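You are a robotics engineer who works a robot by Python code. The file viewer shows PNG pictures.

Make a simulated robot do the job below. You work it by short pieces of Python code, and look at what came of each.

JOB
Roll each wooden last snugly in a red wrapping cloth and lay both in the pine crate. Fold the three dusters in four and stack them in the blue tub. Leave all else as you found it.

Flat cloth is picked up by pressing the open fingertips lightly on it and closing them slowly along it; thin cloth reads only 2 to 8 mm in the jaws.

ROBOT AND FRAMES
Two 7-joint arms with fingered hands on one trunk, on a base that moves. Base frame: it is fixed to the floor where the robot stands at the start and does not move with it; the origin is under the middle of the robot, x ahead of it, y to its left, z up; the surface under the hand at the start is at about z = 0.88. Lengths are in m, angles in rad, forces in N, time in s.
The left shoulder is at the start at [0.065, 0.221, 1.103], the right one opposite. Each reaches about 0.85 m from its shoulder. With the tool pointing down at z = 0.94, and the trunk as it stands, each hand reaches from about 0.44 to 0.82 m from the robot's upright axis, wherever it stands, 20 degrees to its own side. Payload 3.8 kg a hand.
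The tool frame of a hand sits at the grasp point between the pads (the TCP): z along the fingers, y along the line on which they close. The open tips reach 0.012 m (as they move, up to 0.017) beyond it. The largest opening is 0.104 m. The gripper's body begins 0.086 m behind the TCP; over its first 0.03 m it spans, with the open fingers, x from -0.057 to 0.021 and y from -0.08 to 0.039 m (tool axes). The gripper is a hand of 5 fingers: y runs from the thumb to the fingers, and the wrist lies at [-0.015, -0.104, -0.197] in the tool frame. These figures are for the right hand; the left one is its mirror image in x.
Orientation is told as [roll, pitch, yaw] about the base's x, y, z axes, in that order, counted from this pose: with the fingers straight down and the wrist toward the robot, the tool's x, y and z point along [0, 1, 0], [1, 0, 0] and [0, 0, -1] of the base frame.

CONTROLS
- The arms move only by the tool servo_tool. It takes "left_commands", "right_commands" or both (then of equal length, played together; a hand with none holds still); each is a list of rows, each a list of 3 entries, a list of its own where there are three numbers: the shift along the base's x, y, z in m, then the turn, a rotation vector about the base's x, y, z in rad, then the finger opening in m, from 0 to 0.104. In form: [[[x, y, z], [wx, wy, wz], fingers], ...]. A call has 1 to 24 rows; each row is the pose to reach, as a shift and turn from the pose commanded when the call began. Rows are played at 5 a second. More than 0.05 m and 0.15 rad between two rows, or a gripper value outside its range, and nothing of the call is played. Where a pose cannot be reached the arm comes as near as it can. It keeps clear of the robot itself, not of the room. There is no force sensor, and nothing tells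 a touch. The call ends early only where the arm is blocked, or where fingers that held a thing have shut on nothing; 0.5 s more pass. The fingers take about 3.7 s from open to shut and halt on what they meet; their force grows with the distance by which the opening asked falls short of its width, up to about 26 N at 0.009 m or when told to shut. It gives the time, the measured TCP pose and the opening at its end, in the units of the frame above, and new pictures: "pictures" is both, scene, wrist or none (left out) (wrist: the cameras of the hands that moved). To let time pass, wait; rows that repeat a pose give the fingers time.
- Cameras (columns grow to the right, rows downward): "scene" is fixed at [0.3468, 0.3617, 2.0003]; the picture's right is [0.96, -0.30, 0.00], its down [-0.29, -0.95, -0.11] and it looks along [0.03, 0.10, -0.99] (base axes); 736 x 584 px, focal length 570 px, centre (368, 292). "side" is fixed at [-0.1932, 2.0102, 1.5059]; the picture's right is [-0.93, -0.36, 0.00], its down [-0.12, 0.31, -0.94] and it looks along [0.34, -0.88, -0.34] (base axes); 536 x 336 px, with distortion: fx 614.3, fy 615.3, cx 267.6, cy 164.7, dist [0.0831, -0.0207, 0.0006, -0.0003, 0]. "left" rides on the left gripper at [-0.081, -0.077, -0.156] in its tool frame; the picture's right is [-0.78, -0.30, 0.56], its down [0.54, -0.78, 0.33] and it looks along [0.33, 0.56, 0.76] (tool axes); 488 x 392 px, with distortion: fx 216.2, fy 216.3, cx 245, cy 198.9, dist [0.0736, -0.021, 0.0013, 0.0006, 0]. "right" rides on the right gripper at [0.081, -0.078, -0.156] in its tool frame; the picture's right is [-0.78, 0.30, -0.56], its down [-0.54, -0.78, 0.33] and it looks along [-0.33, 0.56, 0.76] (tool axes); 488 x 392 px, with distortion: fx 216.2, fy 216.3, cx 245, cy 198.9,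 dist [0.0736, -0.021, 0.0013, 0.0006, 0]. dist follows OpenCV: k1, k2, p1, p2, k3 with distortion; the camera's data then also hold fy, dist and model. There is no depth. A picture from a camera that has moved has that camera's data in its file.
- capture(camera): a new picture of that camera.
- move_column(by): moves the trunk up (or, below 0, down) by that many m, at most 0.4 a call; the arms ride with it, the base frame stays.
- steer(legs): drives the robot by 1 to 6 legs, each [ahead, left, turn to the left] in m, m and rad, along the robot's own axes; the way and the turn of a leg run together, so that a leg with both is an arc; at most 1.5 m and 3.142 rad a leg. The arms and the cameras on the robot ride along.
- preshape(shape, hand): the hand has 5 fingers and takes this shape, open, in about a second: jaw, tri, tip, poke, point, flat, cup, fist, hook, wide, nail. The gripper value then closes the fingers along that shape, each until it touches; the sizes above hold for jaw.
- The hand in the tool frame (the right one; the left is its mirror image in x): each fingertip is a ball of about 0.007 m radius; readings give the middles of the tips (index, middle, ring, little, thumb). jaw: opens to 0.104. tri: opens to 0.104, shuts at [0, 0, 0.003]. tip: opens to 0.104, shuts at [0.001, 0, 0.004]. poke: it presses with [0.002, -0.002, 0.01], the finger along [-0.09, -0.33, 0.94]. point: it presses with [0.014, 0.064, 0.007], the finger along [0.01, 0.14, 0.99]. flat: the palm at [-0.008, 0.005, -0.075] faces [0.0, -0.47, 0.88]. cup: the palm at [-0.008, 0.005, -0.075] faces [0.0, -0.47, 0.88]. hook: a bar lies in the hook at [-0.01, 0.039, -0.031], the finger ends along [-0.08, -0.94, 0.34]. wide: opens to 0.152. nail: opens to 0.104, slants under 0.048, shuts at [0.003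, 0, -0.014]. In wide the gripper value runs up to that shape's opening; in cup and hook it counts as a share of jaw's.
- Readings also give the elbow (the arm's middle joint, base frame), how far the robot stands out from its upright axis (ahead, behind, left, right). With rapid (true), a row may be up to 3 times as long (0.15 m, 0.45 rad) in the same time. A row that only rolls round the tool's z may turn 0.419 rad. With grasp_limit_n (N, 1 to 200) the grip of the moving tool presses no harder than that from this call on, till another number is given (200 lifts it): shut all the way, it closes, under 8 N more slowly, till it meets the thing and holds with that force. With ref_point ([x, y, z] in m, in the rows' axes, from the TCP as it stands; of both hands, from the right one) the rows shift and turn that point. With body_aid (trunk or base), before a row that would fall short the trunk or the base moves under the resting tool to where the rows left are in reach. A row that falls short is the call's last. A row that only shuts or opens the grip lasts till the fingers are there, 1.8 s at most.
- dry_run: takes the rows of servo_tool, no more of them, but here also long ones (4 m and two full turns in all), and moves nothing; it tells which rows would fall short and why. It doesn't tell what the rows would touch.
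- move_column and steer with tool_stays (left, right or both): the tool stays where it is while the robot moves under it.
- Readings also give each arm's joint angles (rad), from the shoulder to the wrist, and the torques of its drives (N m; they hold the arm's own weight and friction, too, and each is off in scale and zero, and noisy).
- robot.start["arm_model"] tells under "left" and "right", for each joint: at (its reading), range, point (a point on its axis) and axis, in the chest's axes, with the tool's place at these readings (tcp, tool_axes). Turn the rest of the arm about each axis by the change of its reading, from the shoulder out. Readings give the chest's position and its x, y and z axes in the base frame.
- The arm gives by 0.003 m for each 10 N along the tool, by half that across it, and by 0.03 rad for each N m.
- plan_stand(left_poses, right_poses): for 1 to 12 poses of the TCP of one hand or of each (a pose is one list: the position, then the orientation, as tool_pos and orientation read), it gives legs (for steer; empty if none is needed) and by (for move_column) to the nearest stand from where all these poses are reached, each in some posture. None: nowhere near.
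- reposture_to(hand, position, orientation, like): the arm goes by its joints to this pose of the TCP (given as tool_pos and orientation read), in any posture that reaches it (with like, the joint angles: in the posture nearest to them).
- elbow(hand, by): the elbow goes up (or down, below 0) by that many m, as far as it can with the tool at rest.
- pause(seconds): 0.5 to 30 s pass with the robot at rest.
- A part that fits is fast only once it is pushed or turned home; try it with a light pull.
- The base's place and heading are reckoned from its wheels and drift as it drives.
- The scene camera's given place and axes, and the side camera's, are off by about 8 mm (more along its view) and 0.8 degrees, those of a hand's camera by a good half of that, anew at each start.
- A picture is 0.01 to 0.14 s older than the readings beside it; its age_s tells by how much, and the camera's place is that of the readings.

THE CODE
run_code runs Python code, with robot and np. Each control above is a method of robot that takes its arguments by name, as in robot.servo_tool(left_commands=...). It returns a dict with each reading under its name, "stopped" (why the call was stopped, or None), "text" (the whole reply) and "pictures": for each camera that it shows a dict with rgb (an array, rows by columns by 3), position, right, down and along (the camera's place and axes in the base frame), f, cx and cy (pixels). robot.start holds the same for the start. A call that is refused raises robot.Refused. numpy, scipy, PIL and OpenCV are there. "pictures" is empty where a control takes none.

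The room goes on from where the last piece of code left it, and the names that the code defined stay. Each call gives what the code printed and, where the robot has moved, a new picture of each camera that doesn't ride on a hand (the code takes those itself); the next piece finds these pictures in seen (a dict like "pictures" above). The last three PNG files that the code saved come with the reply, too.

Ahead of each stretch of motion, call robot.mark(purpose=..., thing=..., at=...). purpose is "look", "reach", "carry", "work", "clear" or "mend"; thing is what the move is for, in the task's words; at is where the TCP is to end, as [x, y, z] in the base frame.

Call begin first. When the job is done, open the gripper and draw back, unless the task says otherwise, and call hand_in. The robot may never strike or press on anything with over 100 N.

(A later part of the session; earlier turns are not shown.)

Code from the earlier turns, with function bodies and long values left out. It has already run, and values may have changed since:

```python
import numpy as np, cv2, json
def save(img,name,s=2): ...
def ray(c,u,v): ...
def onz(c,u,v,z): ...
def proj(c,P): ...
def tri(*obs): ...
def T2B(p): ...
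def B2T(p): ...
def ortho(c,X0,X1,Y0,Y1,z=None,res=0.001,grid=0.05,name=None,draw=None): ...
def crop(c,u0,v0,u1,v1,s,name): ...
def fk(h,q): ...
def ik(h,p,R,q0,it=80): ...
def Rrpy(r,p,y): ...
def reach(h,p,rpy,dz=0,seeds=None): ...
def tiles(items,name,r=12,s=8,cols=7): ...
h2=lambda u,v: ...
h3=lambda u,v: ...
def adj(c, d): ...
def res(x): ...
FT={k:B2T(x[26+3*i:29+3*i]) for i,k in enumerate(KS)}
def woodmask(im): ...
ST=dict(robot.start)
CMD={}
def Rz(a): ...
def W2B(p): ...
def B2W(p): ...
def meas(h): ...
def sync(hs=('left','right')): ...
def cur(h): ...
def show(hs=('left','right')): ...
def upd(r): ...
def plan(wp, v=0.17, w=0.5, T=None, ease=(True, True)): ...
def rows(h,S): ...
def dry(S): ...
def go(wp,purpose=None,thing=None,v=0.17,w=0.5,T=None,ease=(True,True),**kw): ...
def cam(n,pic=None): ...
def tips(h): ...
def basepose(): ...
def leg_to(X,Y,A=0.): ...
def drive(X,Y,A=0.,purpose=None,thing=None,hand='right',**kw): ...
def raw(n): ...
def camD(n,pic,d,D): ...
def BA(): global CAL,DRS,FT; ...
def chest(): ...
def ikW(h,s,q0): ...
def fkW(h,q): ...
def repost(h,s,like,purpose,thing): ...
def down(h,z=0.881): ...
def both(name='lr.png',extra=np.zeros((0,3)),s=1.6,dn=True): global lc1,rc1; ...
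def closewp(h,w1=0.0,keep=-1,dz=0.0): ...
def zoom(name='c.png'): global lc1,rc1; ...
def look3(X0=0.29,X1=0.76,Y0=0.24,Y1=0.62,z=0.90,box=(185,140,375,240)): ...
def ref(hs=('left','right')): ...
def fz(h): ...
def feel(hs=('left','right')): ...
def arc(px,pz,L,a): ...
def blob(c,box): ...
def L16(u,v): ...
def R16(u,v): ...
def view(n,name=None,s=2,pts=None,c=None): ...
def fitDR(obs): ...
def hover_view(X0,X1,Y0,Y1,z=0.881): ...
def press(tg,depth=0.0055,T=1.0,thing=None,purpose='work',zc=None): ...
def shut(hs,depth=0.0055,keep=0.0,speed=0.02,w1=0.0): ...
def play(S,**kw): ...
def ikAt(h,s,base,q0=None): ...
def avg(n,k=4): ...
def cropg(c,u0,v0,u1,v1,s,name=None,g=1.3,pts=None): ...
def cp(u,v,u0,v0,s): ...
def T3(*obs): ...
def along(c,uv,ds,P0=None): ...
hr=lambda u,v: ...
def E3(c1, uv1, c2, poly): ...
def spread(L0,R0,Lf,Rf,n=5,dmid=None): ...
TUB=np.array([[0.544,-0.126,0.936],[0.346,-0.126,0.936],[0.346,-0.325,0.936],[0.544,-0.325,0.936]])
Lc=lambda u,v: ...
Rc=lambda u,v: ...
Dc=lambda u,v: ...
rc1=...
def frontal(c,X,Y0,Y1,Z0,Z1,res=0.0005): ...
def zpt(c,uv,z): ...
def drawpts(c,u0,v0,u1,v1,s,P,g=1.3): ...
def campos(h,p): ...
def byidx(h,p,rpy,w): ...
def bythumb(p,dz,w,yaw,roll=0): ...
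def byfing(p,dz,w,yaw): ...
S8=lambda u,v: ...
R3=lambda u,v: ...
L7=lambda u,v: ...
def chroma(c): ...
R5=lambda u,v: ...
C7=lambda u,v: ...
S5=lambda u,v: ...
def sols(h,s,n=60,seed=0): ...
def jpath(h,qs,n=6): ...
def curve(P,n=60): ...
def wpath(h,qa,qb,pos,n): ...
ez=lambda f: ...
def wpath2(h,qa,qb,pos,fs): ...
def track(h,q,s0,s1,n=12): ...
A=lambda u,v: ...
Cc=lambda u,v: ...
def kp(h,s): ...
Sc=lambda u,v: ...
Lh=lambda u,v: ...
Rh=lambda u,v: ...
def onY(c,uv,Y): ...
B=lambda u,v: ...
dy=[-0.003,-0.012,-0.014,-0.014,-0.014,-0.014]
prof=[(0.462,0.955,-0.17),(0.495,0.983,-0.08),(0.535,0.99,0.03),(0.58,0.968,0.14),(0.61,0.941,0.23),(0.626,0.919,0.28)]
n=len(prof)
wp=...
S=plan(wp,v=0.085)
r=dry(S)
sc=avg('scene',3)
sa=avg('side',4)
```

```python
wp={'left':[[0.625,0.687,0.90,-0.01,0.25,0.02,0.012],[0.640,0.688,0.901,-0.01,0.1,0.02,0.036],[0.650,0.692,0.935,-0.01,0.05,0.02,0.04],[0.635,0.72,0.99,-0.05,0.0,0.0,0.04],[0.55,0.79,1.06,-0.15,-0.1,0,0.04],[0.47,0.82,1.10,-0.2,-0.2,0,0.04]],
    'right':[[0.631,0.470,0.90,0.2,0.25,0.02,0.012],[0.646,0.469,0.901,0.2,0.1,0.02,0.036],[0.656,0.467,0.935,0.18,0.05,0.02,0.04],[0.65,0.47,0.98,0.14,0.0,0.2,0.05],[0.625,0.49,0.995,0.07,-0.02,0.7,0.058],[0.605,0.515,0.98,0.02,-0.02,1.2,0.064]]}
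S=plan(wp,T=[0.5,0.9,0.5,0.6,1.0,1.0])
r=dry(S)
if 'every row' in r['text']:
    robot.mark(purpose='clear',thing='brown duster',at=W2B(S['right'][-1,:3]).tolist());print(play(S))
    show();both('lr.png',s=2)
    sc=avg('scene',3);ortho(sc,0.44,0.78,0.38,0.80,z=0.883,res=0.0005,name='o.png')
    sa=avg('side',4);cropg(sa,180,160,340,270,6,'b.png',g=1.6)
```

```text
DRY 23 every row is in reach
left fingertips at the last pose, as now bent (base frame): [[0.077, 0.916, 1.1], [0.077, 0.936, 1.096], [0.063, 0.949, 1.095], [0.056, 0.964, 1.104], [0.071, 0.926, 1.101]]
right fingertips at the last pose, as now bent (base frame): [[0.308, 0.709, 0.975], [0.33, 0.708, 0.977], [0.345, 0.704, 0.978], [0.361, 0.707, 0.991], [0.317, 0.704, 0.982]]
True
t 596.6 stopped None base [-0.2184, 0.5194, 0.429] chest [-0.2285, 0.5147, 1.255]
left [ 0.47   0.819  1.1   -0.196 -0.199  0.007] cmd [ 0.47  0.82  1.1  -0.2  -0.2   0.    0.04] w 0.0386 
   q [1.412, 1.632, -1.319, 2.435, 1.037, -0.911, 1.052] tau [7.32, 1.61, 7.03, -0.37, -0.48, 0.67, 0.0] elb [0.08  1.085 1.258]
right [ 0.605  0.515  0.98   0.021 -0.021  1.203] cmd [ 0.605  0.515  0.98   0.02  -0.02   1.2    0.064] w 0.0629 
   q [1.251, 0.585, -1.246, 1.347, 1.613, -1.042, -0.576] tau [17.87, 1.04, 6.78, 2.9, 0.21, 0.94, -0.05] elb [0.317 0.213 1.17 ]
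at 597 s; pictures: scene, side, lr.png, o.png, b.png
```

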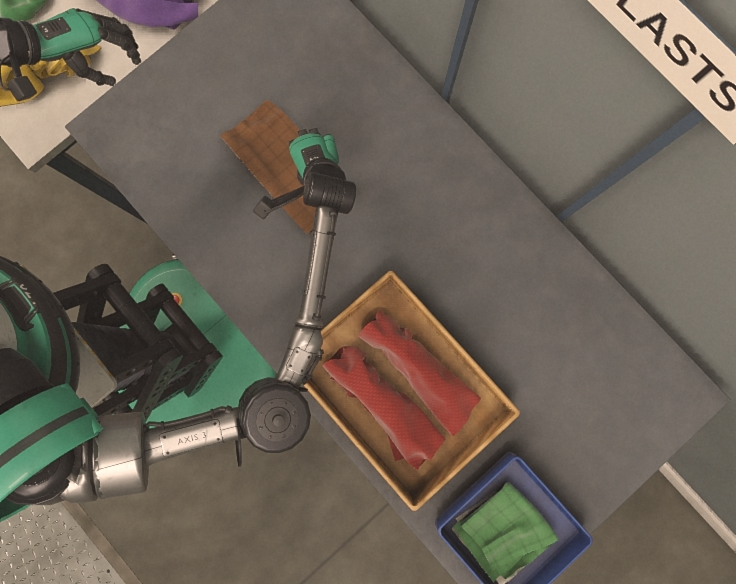

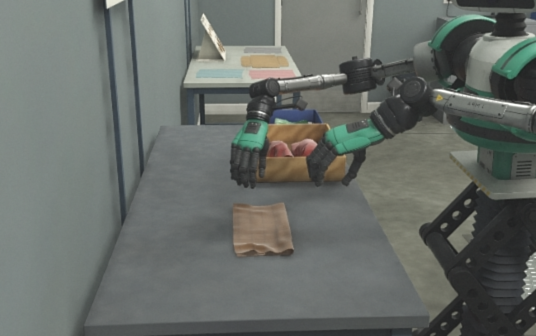

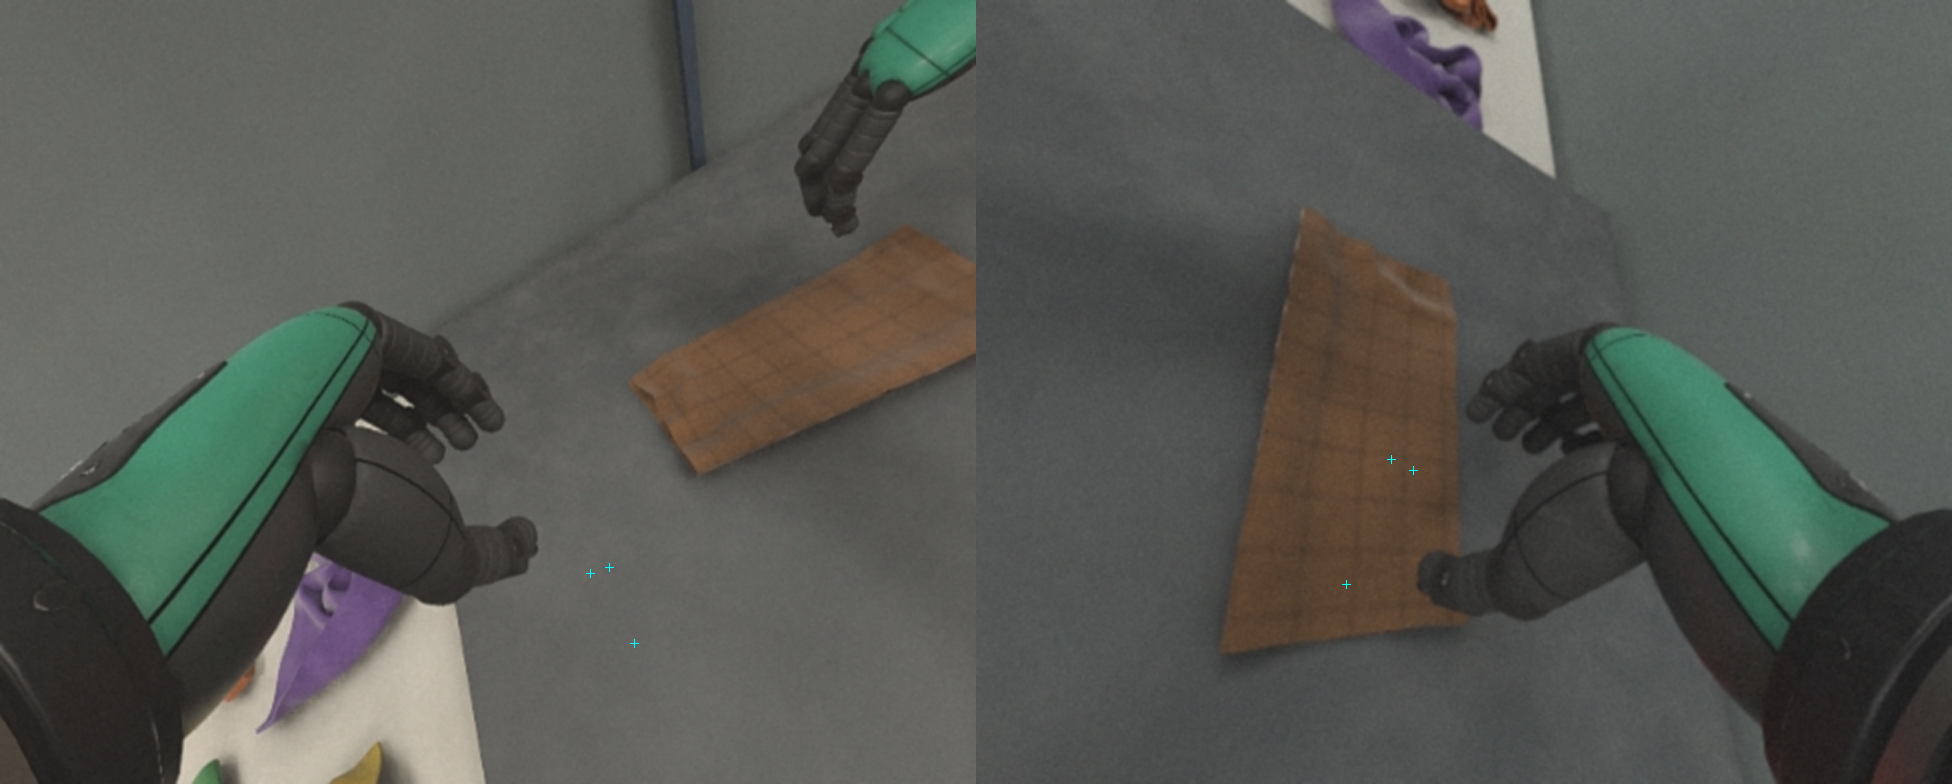

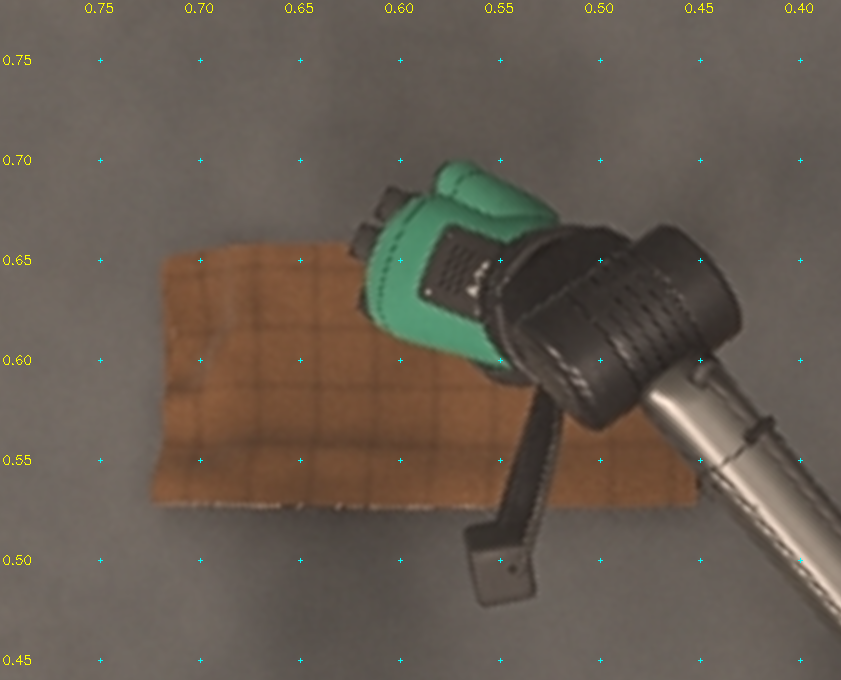

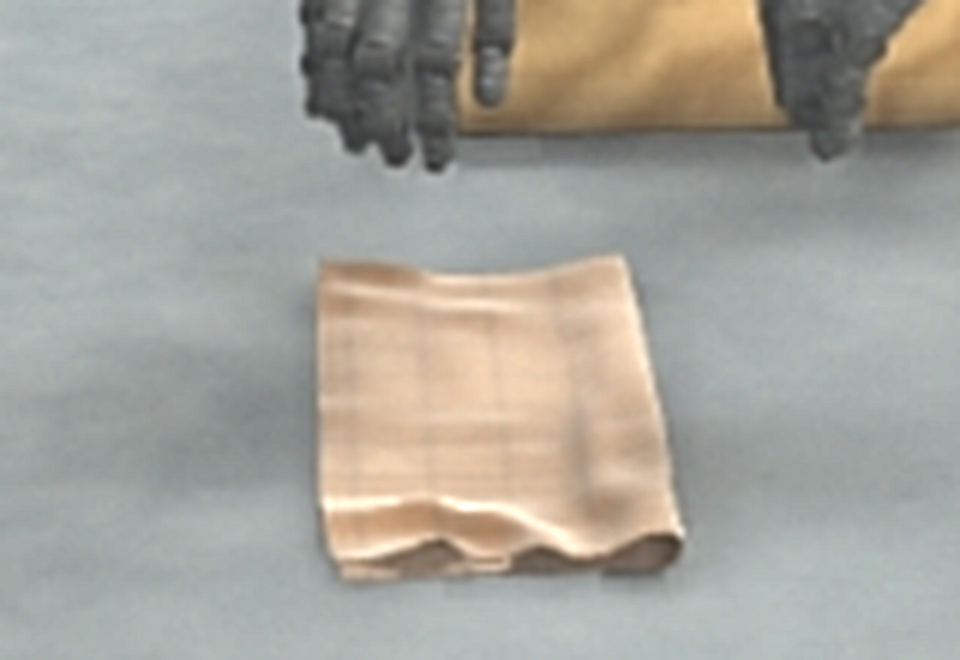

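```python
P=[np.ravel(zpt(rc1,hr(*u),z)) for u,z in (((1303,209),0.888),((1221,654),0.888),((1449,281),0.884),((1470,623),0.888))]
print(np.array(P),np.mean(P,0))
```

```text
[[0.533 0.722 0.888]
 [0.536 0.451 0.888]
 [0.655 0.717 0.884]
 [0.668 0.457 0.888]] [0.598 0.587 0.887]
at 597 s; pictures: none, as the robot has not moved
```

```python
go({'right':[[0.593,0.568,0.94,0.0,-0.02,1.48,0.064],[0.589,0.586,0.905,0.0,-0.02,1.57,0.064]]},'reach','brown duster',v=0.12)
press({'right':[0.589,0.586]},depth=0.005,T=0.8,thing='brown duster',purpose='reach')
both('lr.png',s=2)
```

```text
right z 0.8911 err mm [-0.1  0.8  5.1 -2.   6.   2.8] w 0.0629 Fz 8.8 tipz [0.888 0.887 0.888] y [ 0.038  0.039 -0.04 ]
at 599 s; pictures: scene, side, lr.png
```

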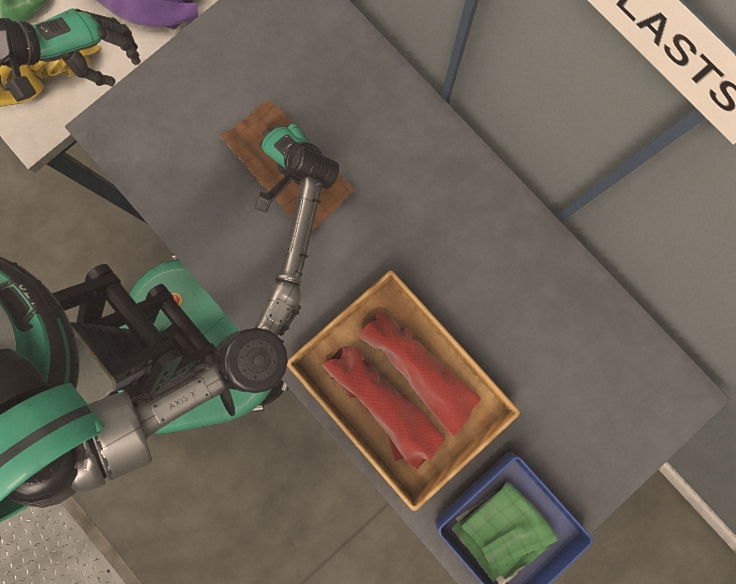

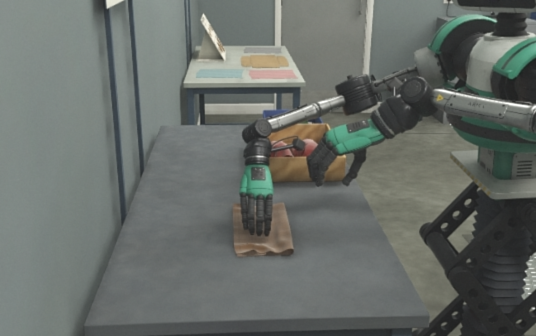

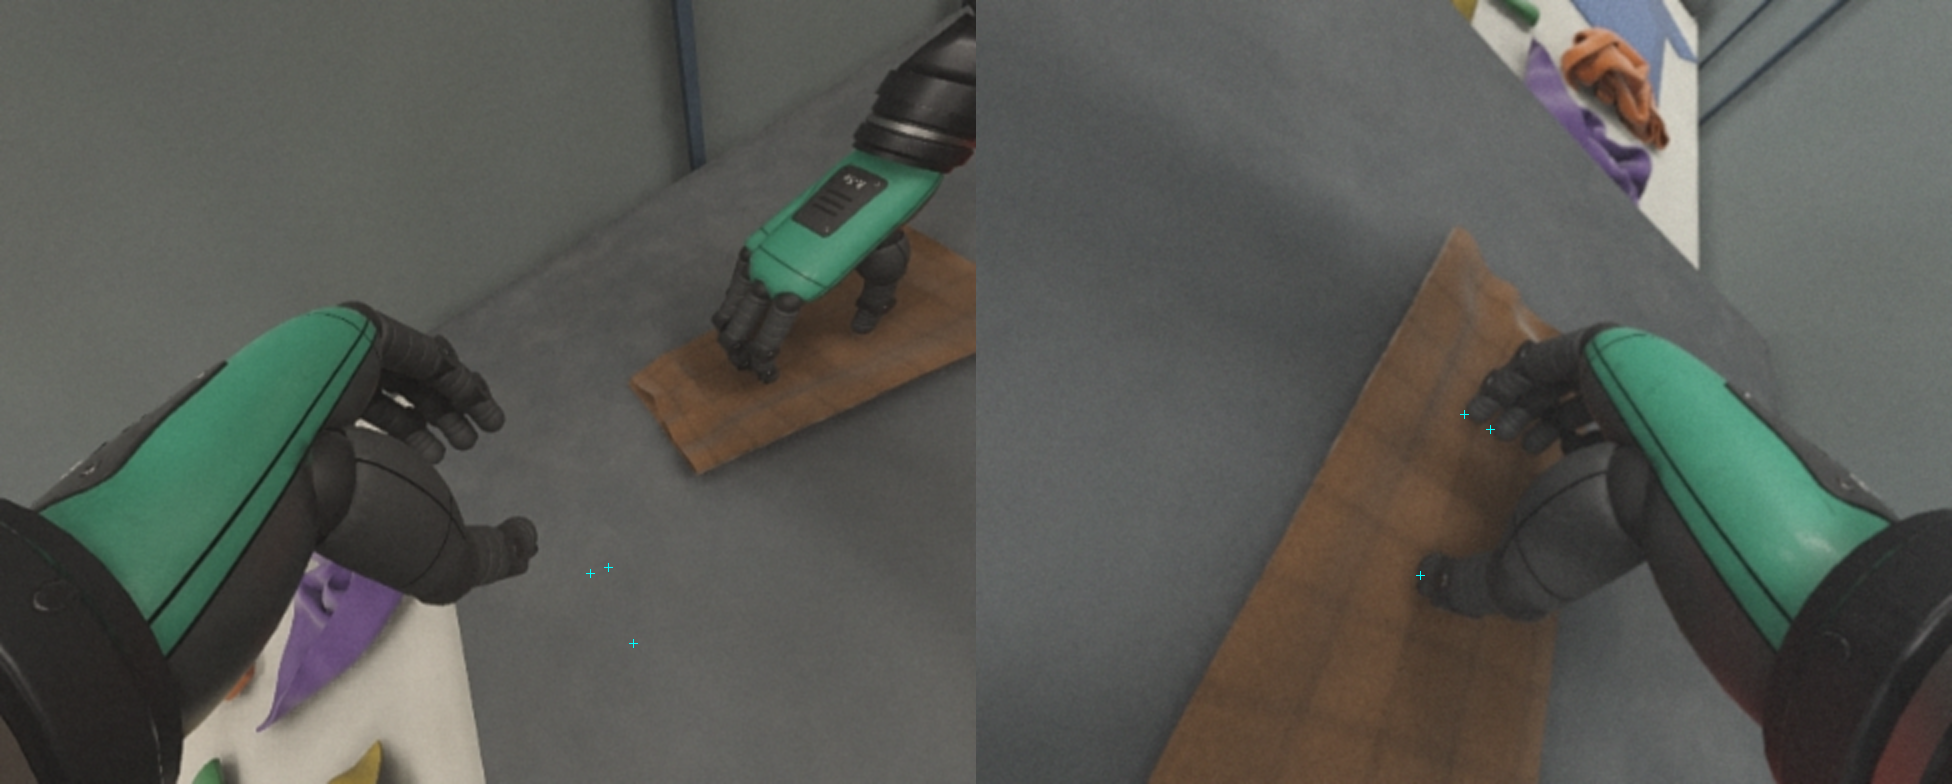

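```python
shut(['right'],keep=-1,w1=0.018)
show();both('lr.png',s=2,dn=False)
sc=avg('scene',3);ortho(sc,0.44,0.78,0.38,0.80,z=0.883,res=0.0005,name='o.png')
sa=avg('side',4);cropg(sa,180,160,340,270,6,'b.png',g=1.6)
```

```text
right z 0.8900 err mm [ 0.2  1.7  4.4 -3.  -8.   1.8] w 0.0167 Fz 8.6 tipz [0.887 0.887 0.889] y [ 0.013  0.015 -0.006]
t 602.4 stopped None base [-0.2184, 0.5194, 0.429] chest [-0.2295, 0.5145, 1.2553]
left [ 0.469  0.819  1.1   -0.196 -0.197  0.007] cmd [ 0.47  0.82  1.1  -0.2  -0.2   0.    0.04] w 0.0386 
   q [1.41, 1.63, -1.319, 2.431, 1.038, -0.911, 1.051] tau [7.36, 1.71, 6.83, -0.07, -0.55, 0.62, 0.04] elb [0.08  1.085 1.259]
right [ 0.589  0.565  0.89  -0.003 -0.028  1.572] cmd [ 0.589  0.563  0.886  0.    -0.02   1.57   0.018] w 0.0167 
   q [1.145, 0.339, -1.255, 1.026, 1.712, -1.094, -1.107] tau [14.81, 1.5, 2.33, 2.25, -0.47, 0.08, -0.14] elb [0.329 0.281 1.133]
at 602 s; pictures: scene, side, lr.png, o.png, b.png
```

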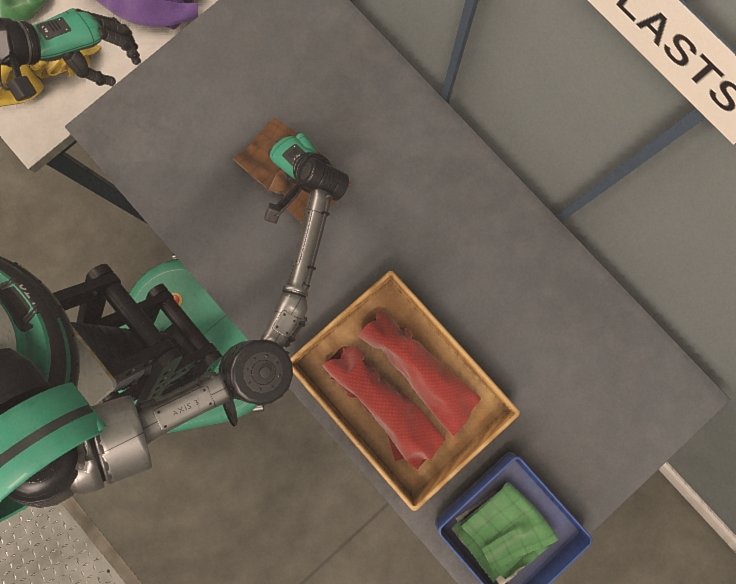

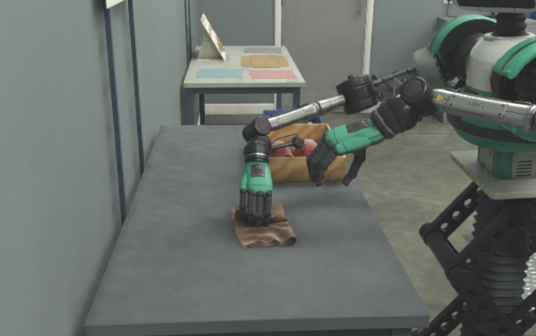

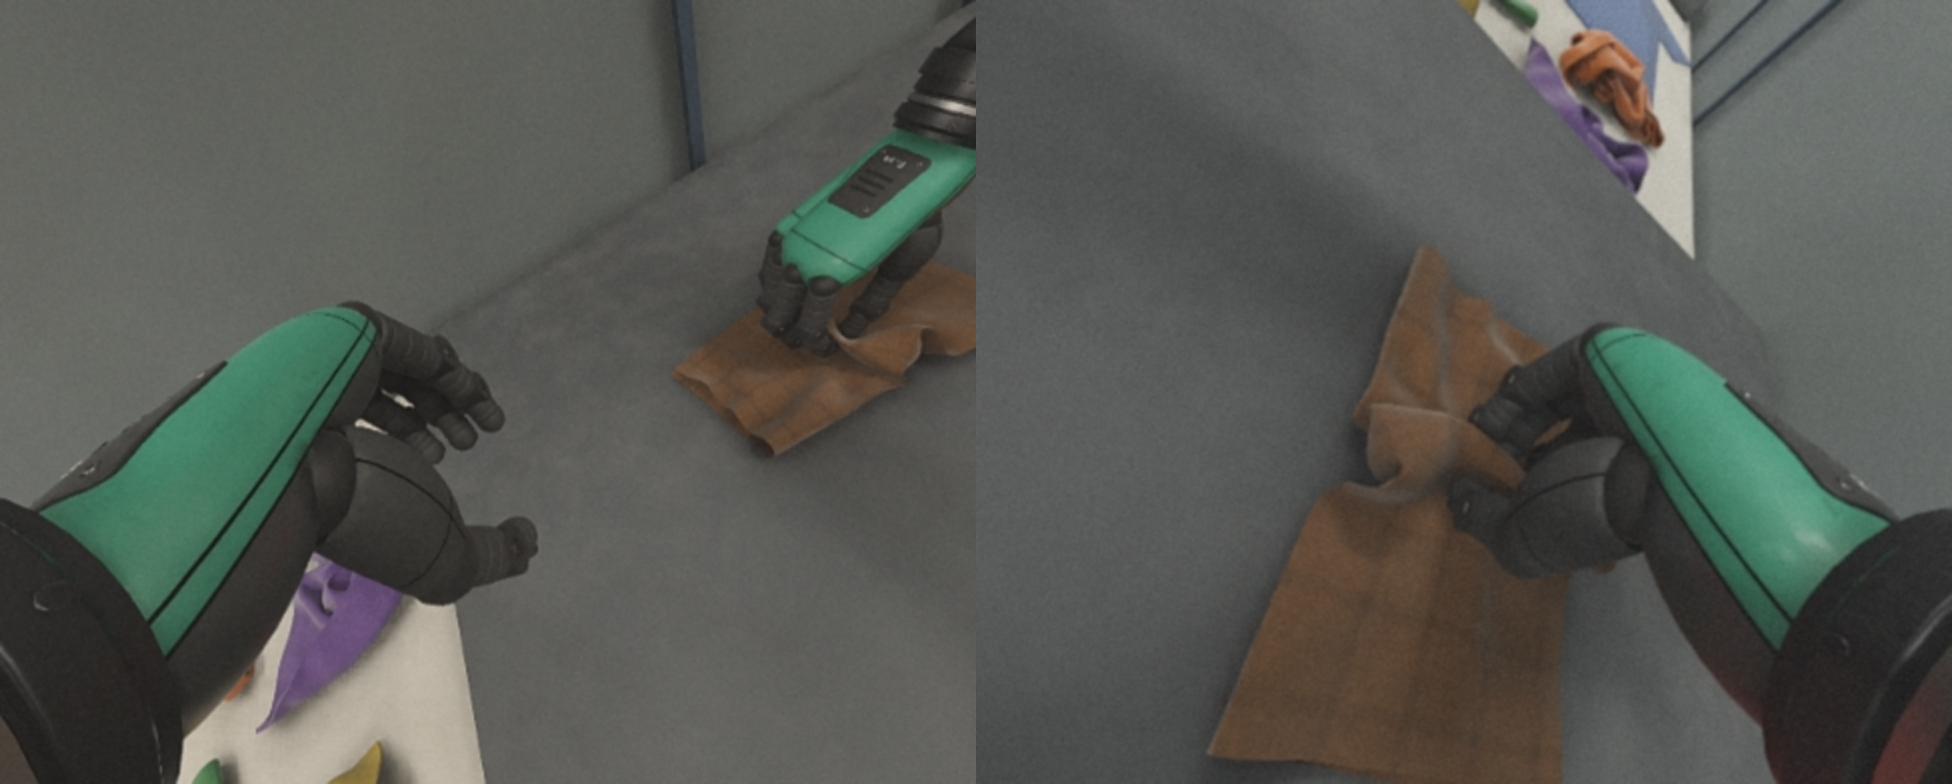

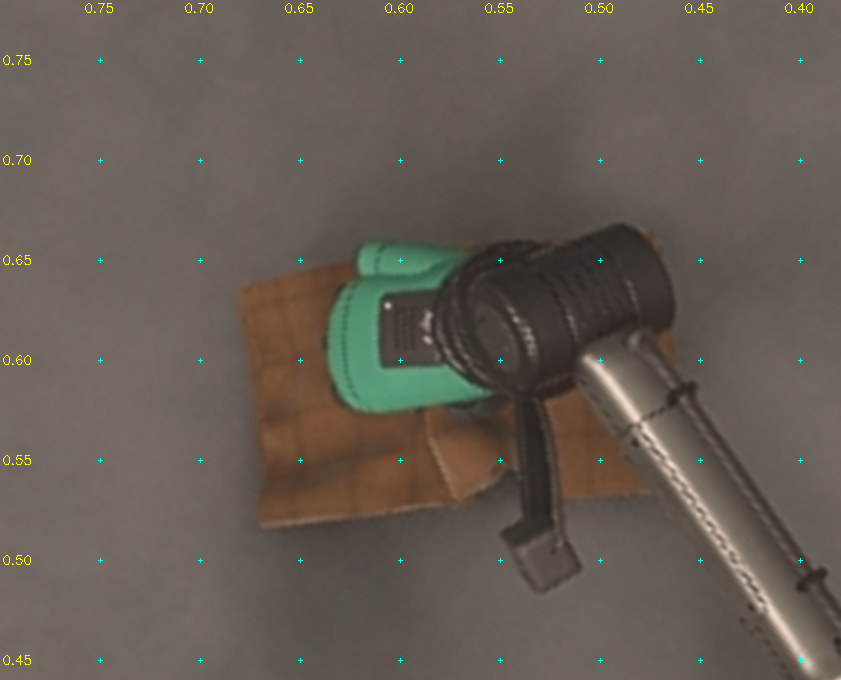

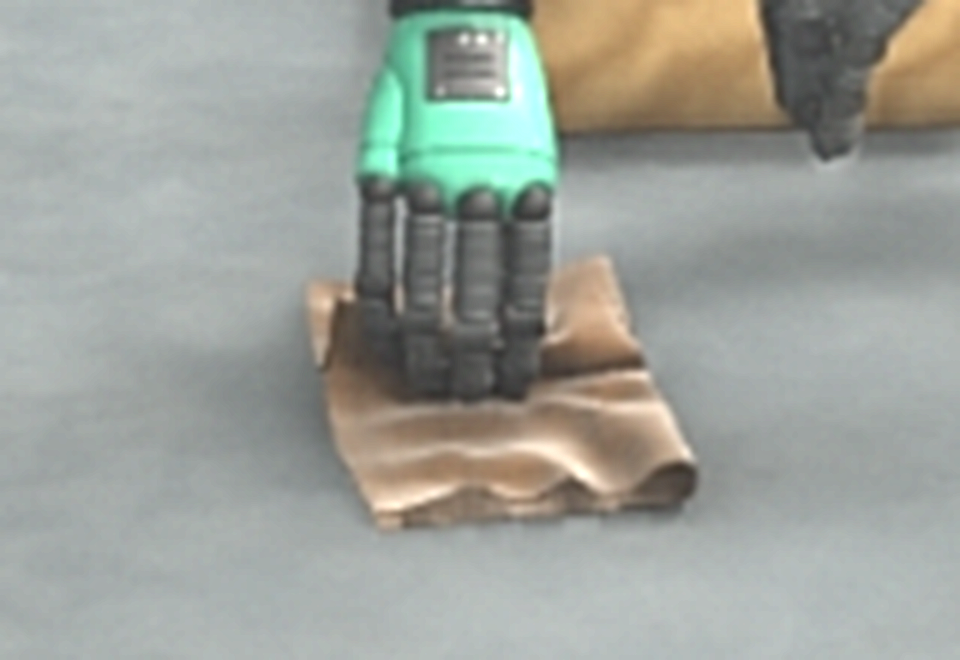

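```python
c=cur('right')
go({'right':[[c[0],c[1],0.889,0,-0.02,1.57,0.0]]},'work','brown duster',T=[1.0])
feel(['right'])
if ST['right_width']>0.002:
    b=basepose()
    wp={'right':[[c[0],c[1],0.93,0,-0.02,1.57],[c[0]-0.005,c[1]-0.005,1.0,0,0.0,1.5],[0.54,0.52,1.07,0,0.08,1.1],[0.44,0.43,1.10,0,0.22,0.5],[b[0]+0.314,b[1]-0.207,1.105,0,0.35,0.0]]}
    S=plan(wp,v=[0.06,0.1,0.14,0.14,0.14]);r=dry(S)
    if 'every row' in r['text']:
        robot.mark(purpose='carry',thing='brown duster',at=W2B(S['right'][-1,:3]).tolist());print(play(S))
    show();both('lr.png',s=2,dn=False)
    sa=avg('side',4);cropg(sa,290,70,430,220,6,'b.png',g=1.6)
```

```text
right z 0.8906 err mm [-0.1  0.6  1.6  0.  -5.   2.8] w 0.0073 Fz 2.9 tipz [0.887 0.888 0.891] y [ 0.011  0.01  -0.003]
DRY 23 every row is in reach
right fingertips at the last pose, as now bent (base frame): [[0.159, 0.468, 1.097], [0.166, 0.454, 1.098], [0.17, 0.437, 1.102], [0.182, 0.427, 1.113], [0.15, 0.459, 1.106]]
True
t 609.2 stopped None base [-0.2184, 0.5194, 0.429] chest [-0.2286, 0.5149, 1.2555]
left [ 0.47   0.819  1.1   -0.196 -0.197  0.007] cmd [ 0.47  0.82  1.1  -0.2  -0.2   0.    0.04] w 0.0386 
   q [1.41, 1.63, -1.319, 2.431, 1.038, -0.911, 1.051] tau [7.34, 1.6, 7.03, -0.09, -0.55, 0.57, 0.09] elb [0.08  1.085 1.259]
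right [0.355 0.364 1.104 0.002 0.349 0.005] cmd [0.355 0.364 1.105 0.    0.35  0.    0.   ] w 0.0016 
   q [1.515, 1.36, -1.183, 2.466, 1.518, -1.63, 1.091] tau [9.58, 0.43, 4.9, -0.91, -0.46, 0.24, -0.12] elb [0.161 0.071 1.256]
at 610 s; pictures: scene, side, lr.png, b.png
```

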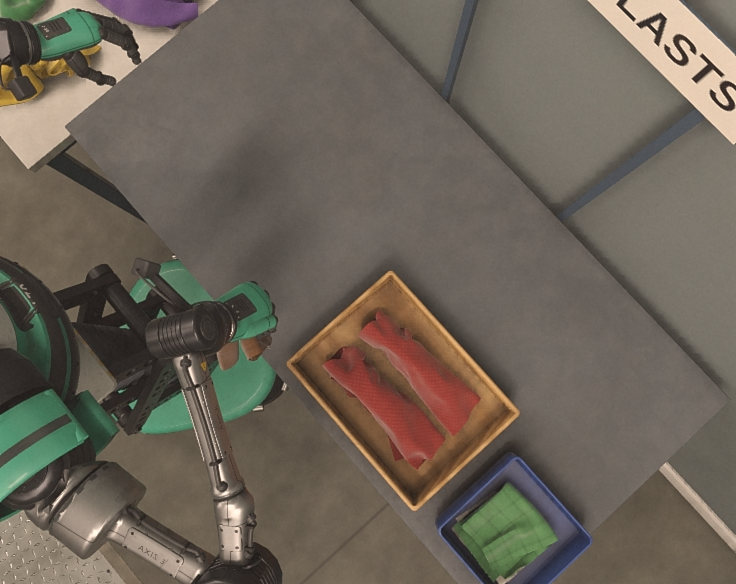

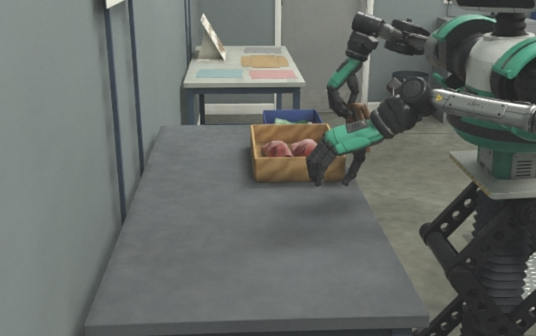

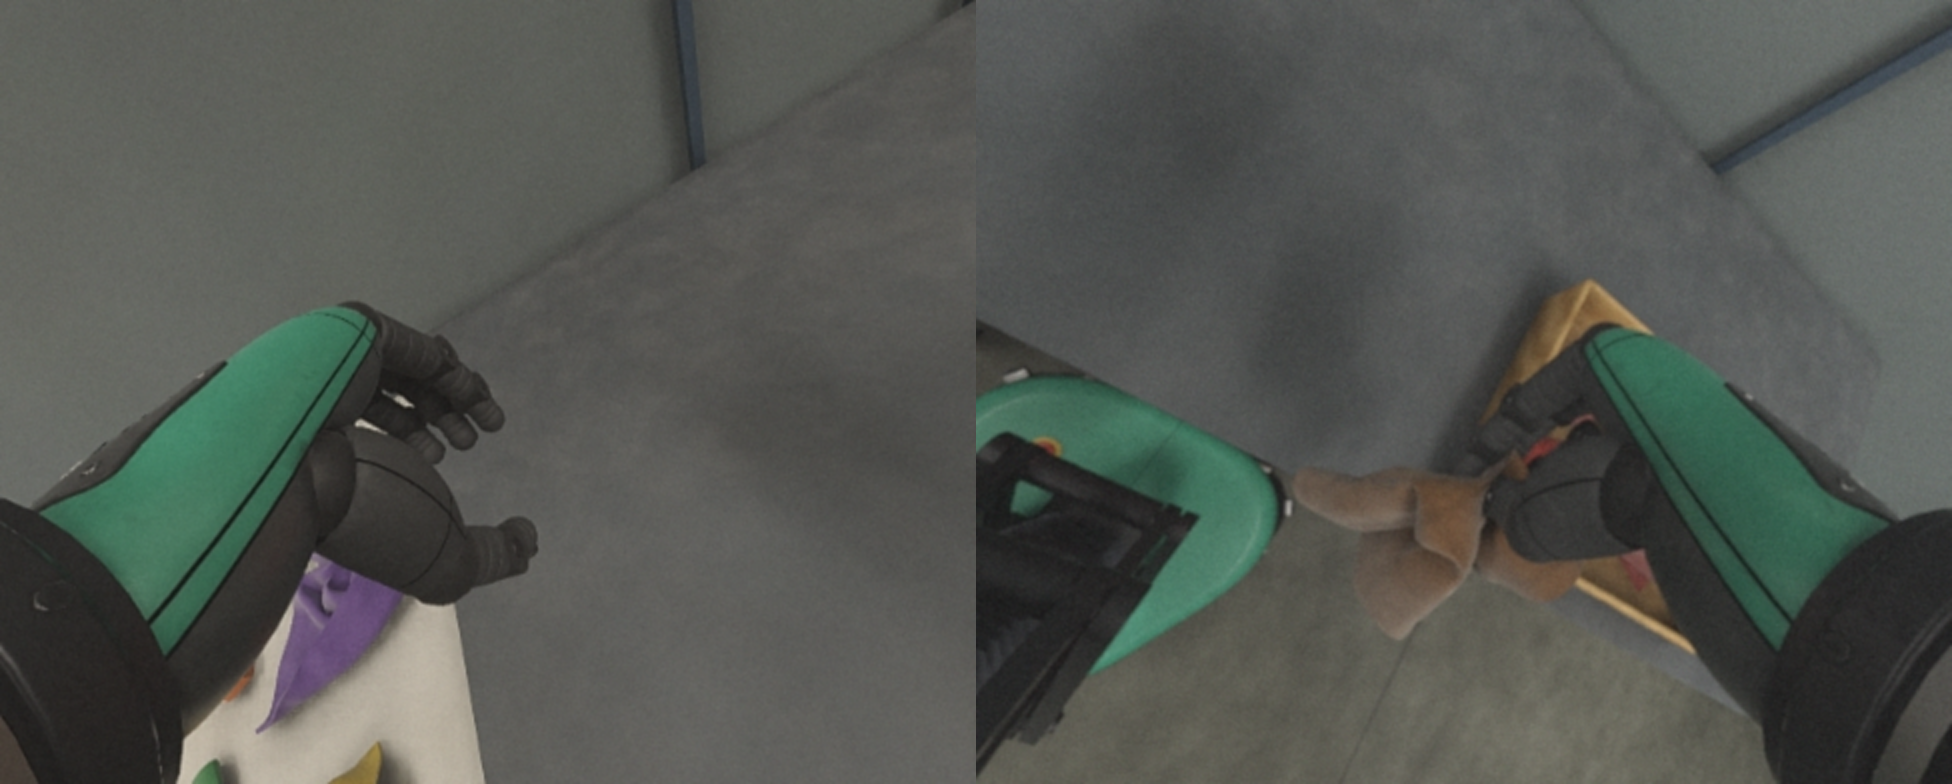

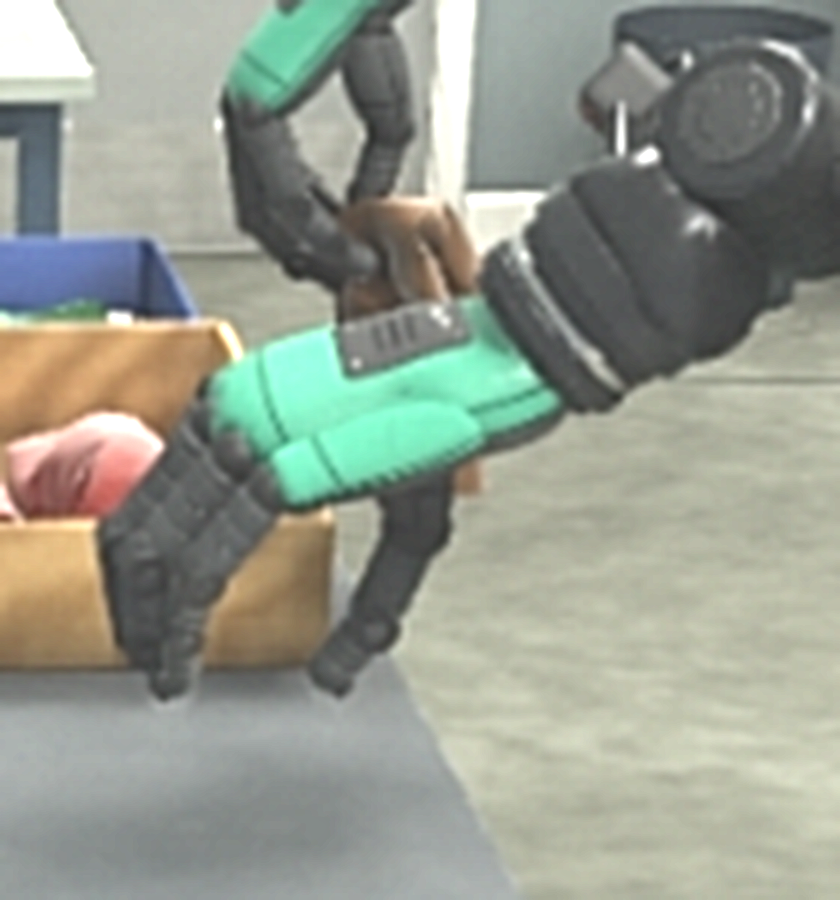

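```python
ra=avg('right',5); sc=avg('scene',5)
cropg(ra,145,195,335,335,6,'a.png',g=1.7)
cropg(sc,190,280,300,390,8,'c.png',g=1.6)
```

```text
at 610 s; pictures: a.png, c.png
```

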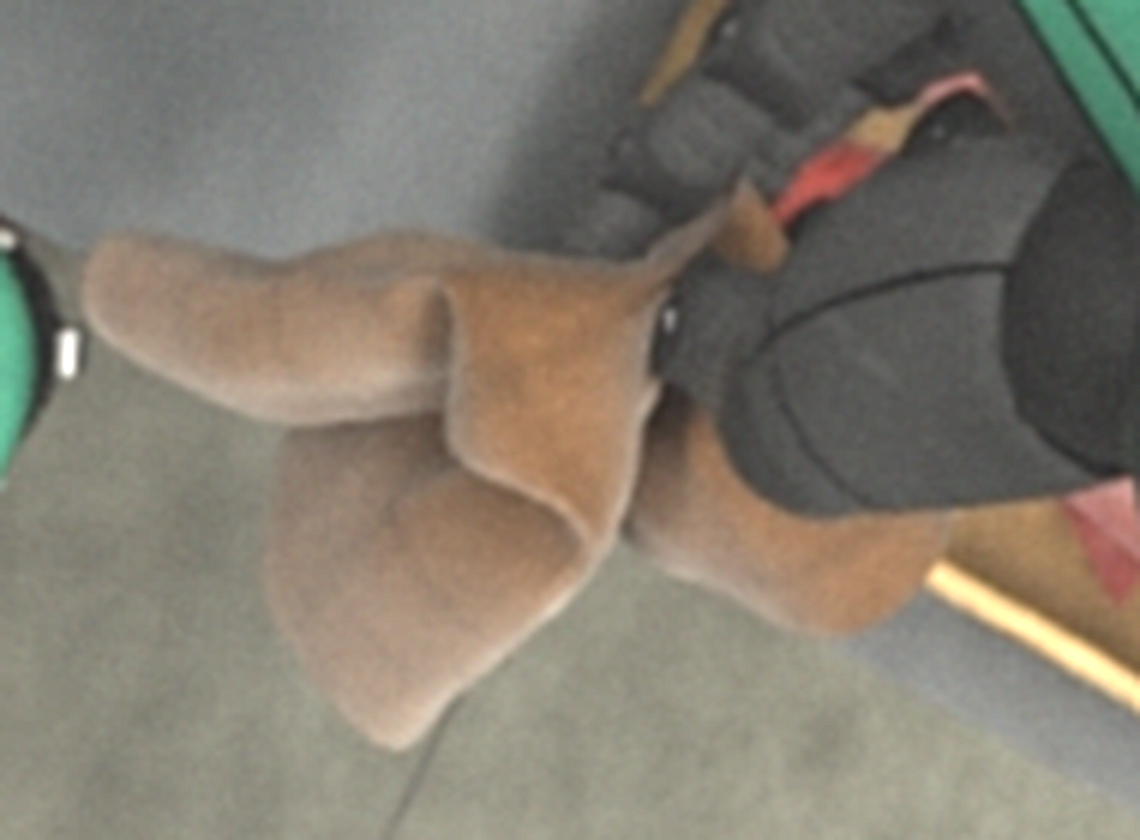

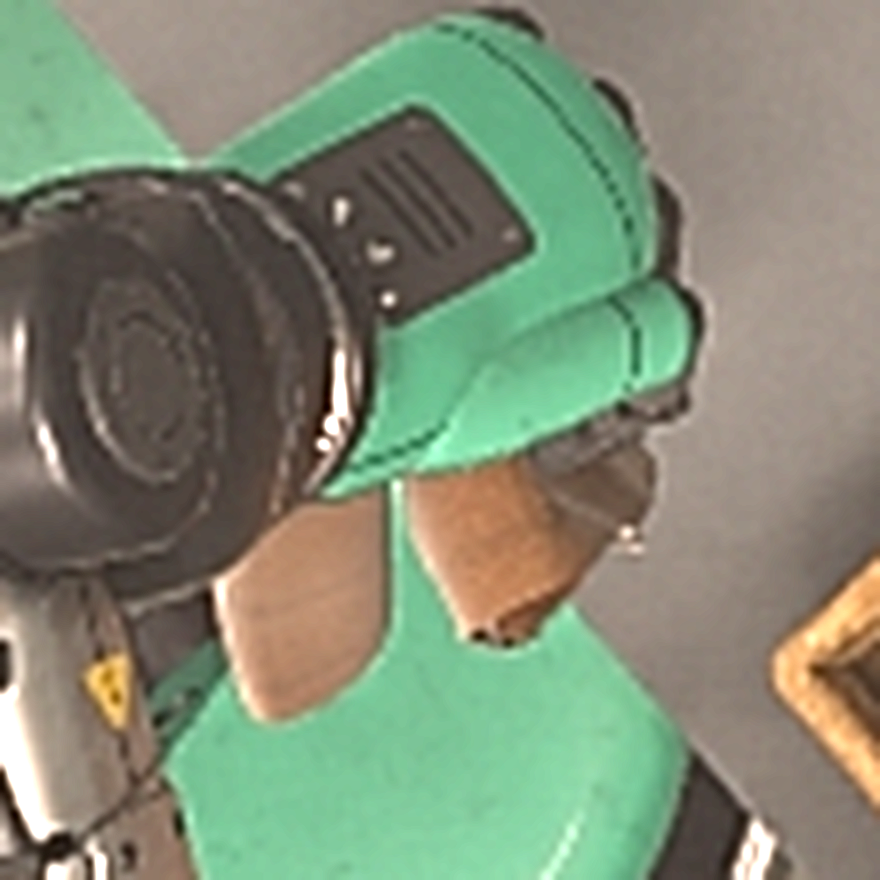

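```python
drive(0.05,0.0,0.0,'carry','brown duster')
show()
both('lr.png',extra=np.r_[np.array([FT[k] for k in ('Cfl','Cfr','Cnl','Cnr')]),np.array(TUB)],s=2,dn=False)
print(TUB,FT)
```

```text
leg [0.007390373185065743, -0.5711475212134123, -0.00476847660820481] None [ 0.054  0.013 -0.001]
t 614.0 stopped None base [0.0227, 0.0157, 0.423] chest [0.0091, 0.0088, 1.2552]
left [ 0.479  0.26   1.1   -0.194 -0.197  0.005] cmd [ 0.479  0.26   1.1   -0.194 -0.197  0.005  0.04 ] w 0.0386 
   q [1.41, 1.63, -1.319, 2.431, 1.038, -0.911, 1.051] tau [7.35, 1.82, 6.98, -0.07, -0.54, 0.55, 0.06] elb [0.089 0.527 1.259]
right [ 0.363 -0.195  1.104  0.002  0.349  0.005] cmd [ 0.363 -0.195  1.104  0.002  0.349  0.005  0.   ] w 0.0016 
   q [1.515, 1.358, -1.185, 2.464, 1.518, -1.632, 1.089] tau [9.69, 0.62, 5.22, -0.93, -0.42, 0.41, -0.08] elb [ 0.169 -0.488  1.256]
[[ 0.544 -0.126  0.936]
 [ 0.346 -0.126  0.936]
 [ 0.346 -0.325  0.936]
 [ 0.544 -0.325  0.936]] {'Bfr': array([0.727, 0.305, 0.88 ]), 'Bfl': array([0.728, 0.578, 0.88 ]), 'Afr': array([0.726, 0.637, 0.88 ]), 'Afl': array([0.727, 0.908, 0.879]), 'Anl': array([0.323, 0.915, 0.879]), 'Anr': array([0.322, 0.643, 0.879]), 'Bnl': array([0.324, 0.584, 0.879]), 'Bnr': array([0.323, 0.311, 0.879]), 'Cfr': array([ 0.599, -0.069,  0.952]), 'Cnr': array([ 0.338, -0.071,  0.952]), 'Cnl': array([0.338, 0.279, 0.952]), 'Cfl': array([0.597, 0.281, 0.951]), 'G': array([ 0.66 , -0.132,  0.887]), 'W': array([0.755, 0.07 , 0.908]), 'Tfl': array([ 0.543, -0.125,  0.935])}
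at 614 s; pictures: scene, side, lr.png
```

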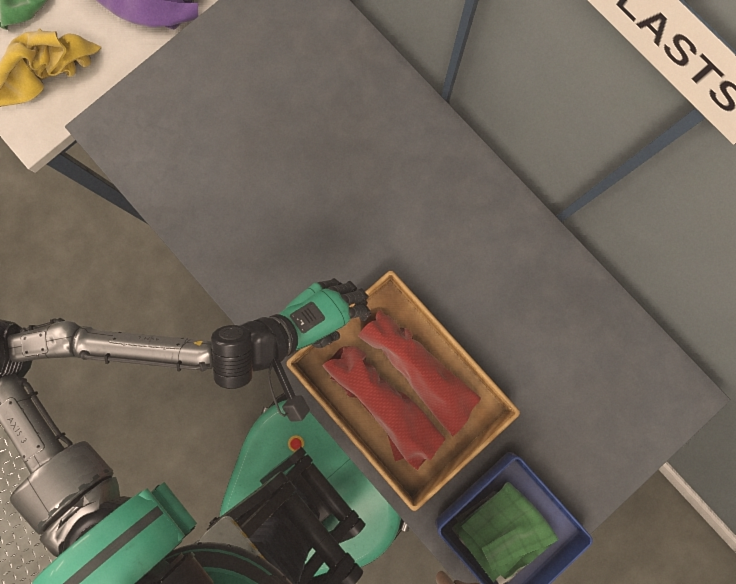

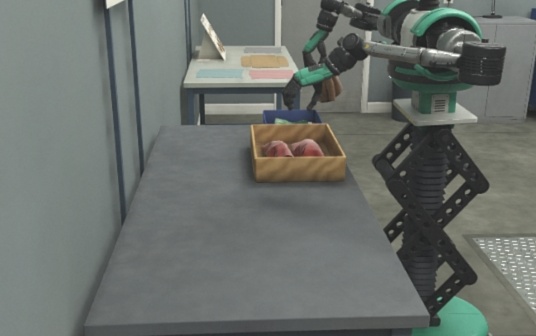

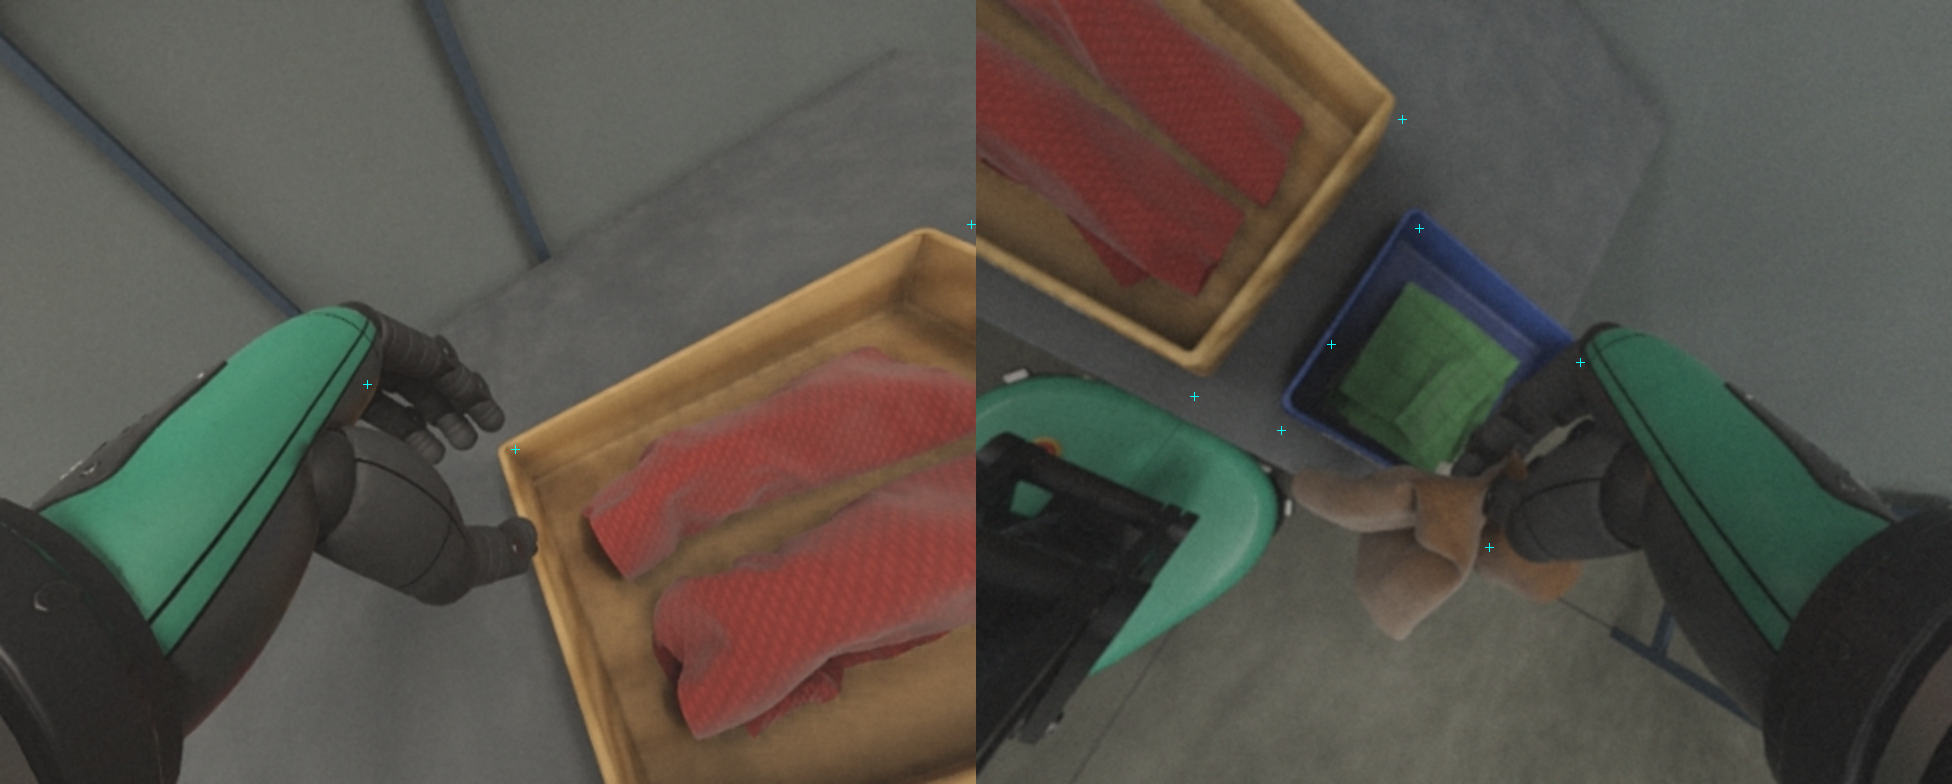

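```python
rl=raw('left');rr=raw('right')
fitDR([('left',rl,h2(498,450),FT['Cnl']),('left',rl,h2(924,226),FT['Cfr']),('right',rr,hr(1396,99),FT['Cfr']),('right',rr,hr(1203,376),FT['Cnr']),('right',rr,hr(1415,208),TUB[0]),('right',rr,hr(1281,407),TUB[1])])
sync();CMD['right'][2]=0.0
show()
ra=avg('right',4);sa=avg('side',6);sc=avg('scene',3)
cropg(ra,130,85,340,335,4,'a.png',g=1.7,pts=np.array(TUB))
cropg(sa,255,35,375,145,8,'b.png',g=1.6)
ortho(sc,0.28,0.60,-0.40,-0.06,z=0.92,res=0.0005,name='o.png')
```

```text
DR [-0.029 -0.139  0.291] res [ 12.   60.9  17.8 -27.8  35.2   6.2  -4.7 -45.6  20.3   2.   -6.9 -28.8  -3.9  -9.3  36.3] base [-0.005 -0.127  0.289]
t 614.0 stopped None base [0.0227, 0.0157, 0.423] chest [0.0091, 0.0088, 1.2552]
left [ 0.332  0.232  1.1   -0.194 -0.197  0.295] cmd [ 0.332  0.232  1.1   -0.194 -0.197  0.295  0.04 ] w 0.0386 
   q [1.41, 1.63, -1.319, 2.431, 1.038, -0.911, 1.051] tau [7.35, 1.82, 6.98, -0.07, -0.54, 0.55, 0.06] elb [-0.118  0.376  1.259]
right [ 0.352 -0.237  1.104  0.002  0.349  0.295] cmd [ 0.352 -0.237  1.104  0.002  0.349  0.295  0.   ] w 0.0016 
   q [1.515, 1.358, -1.185, 2.464, 1.518, -1.632, 1.089] tau [9.69, 0.62, 5.22, -0.93, -0.42, 0.41, -0.08] elb [ 0.249 -0.573  1.256]
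at 614 s; pictures: a.png, b.png, o.png
```

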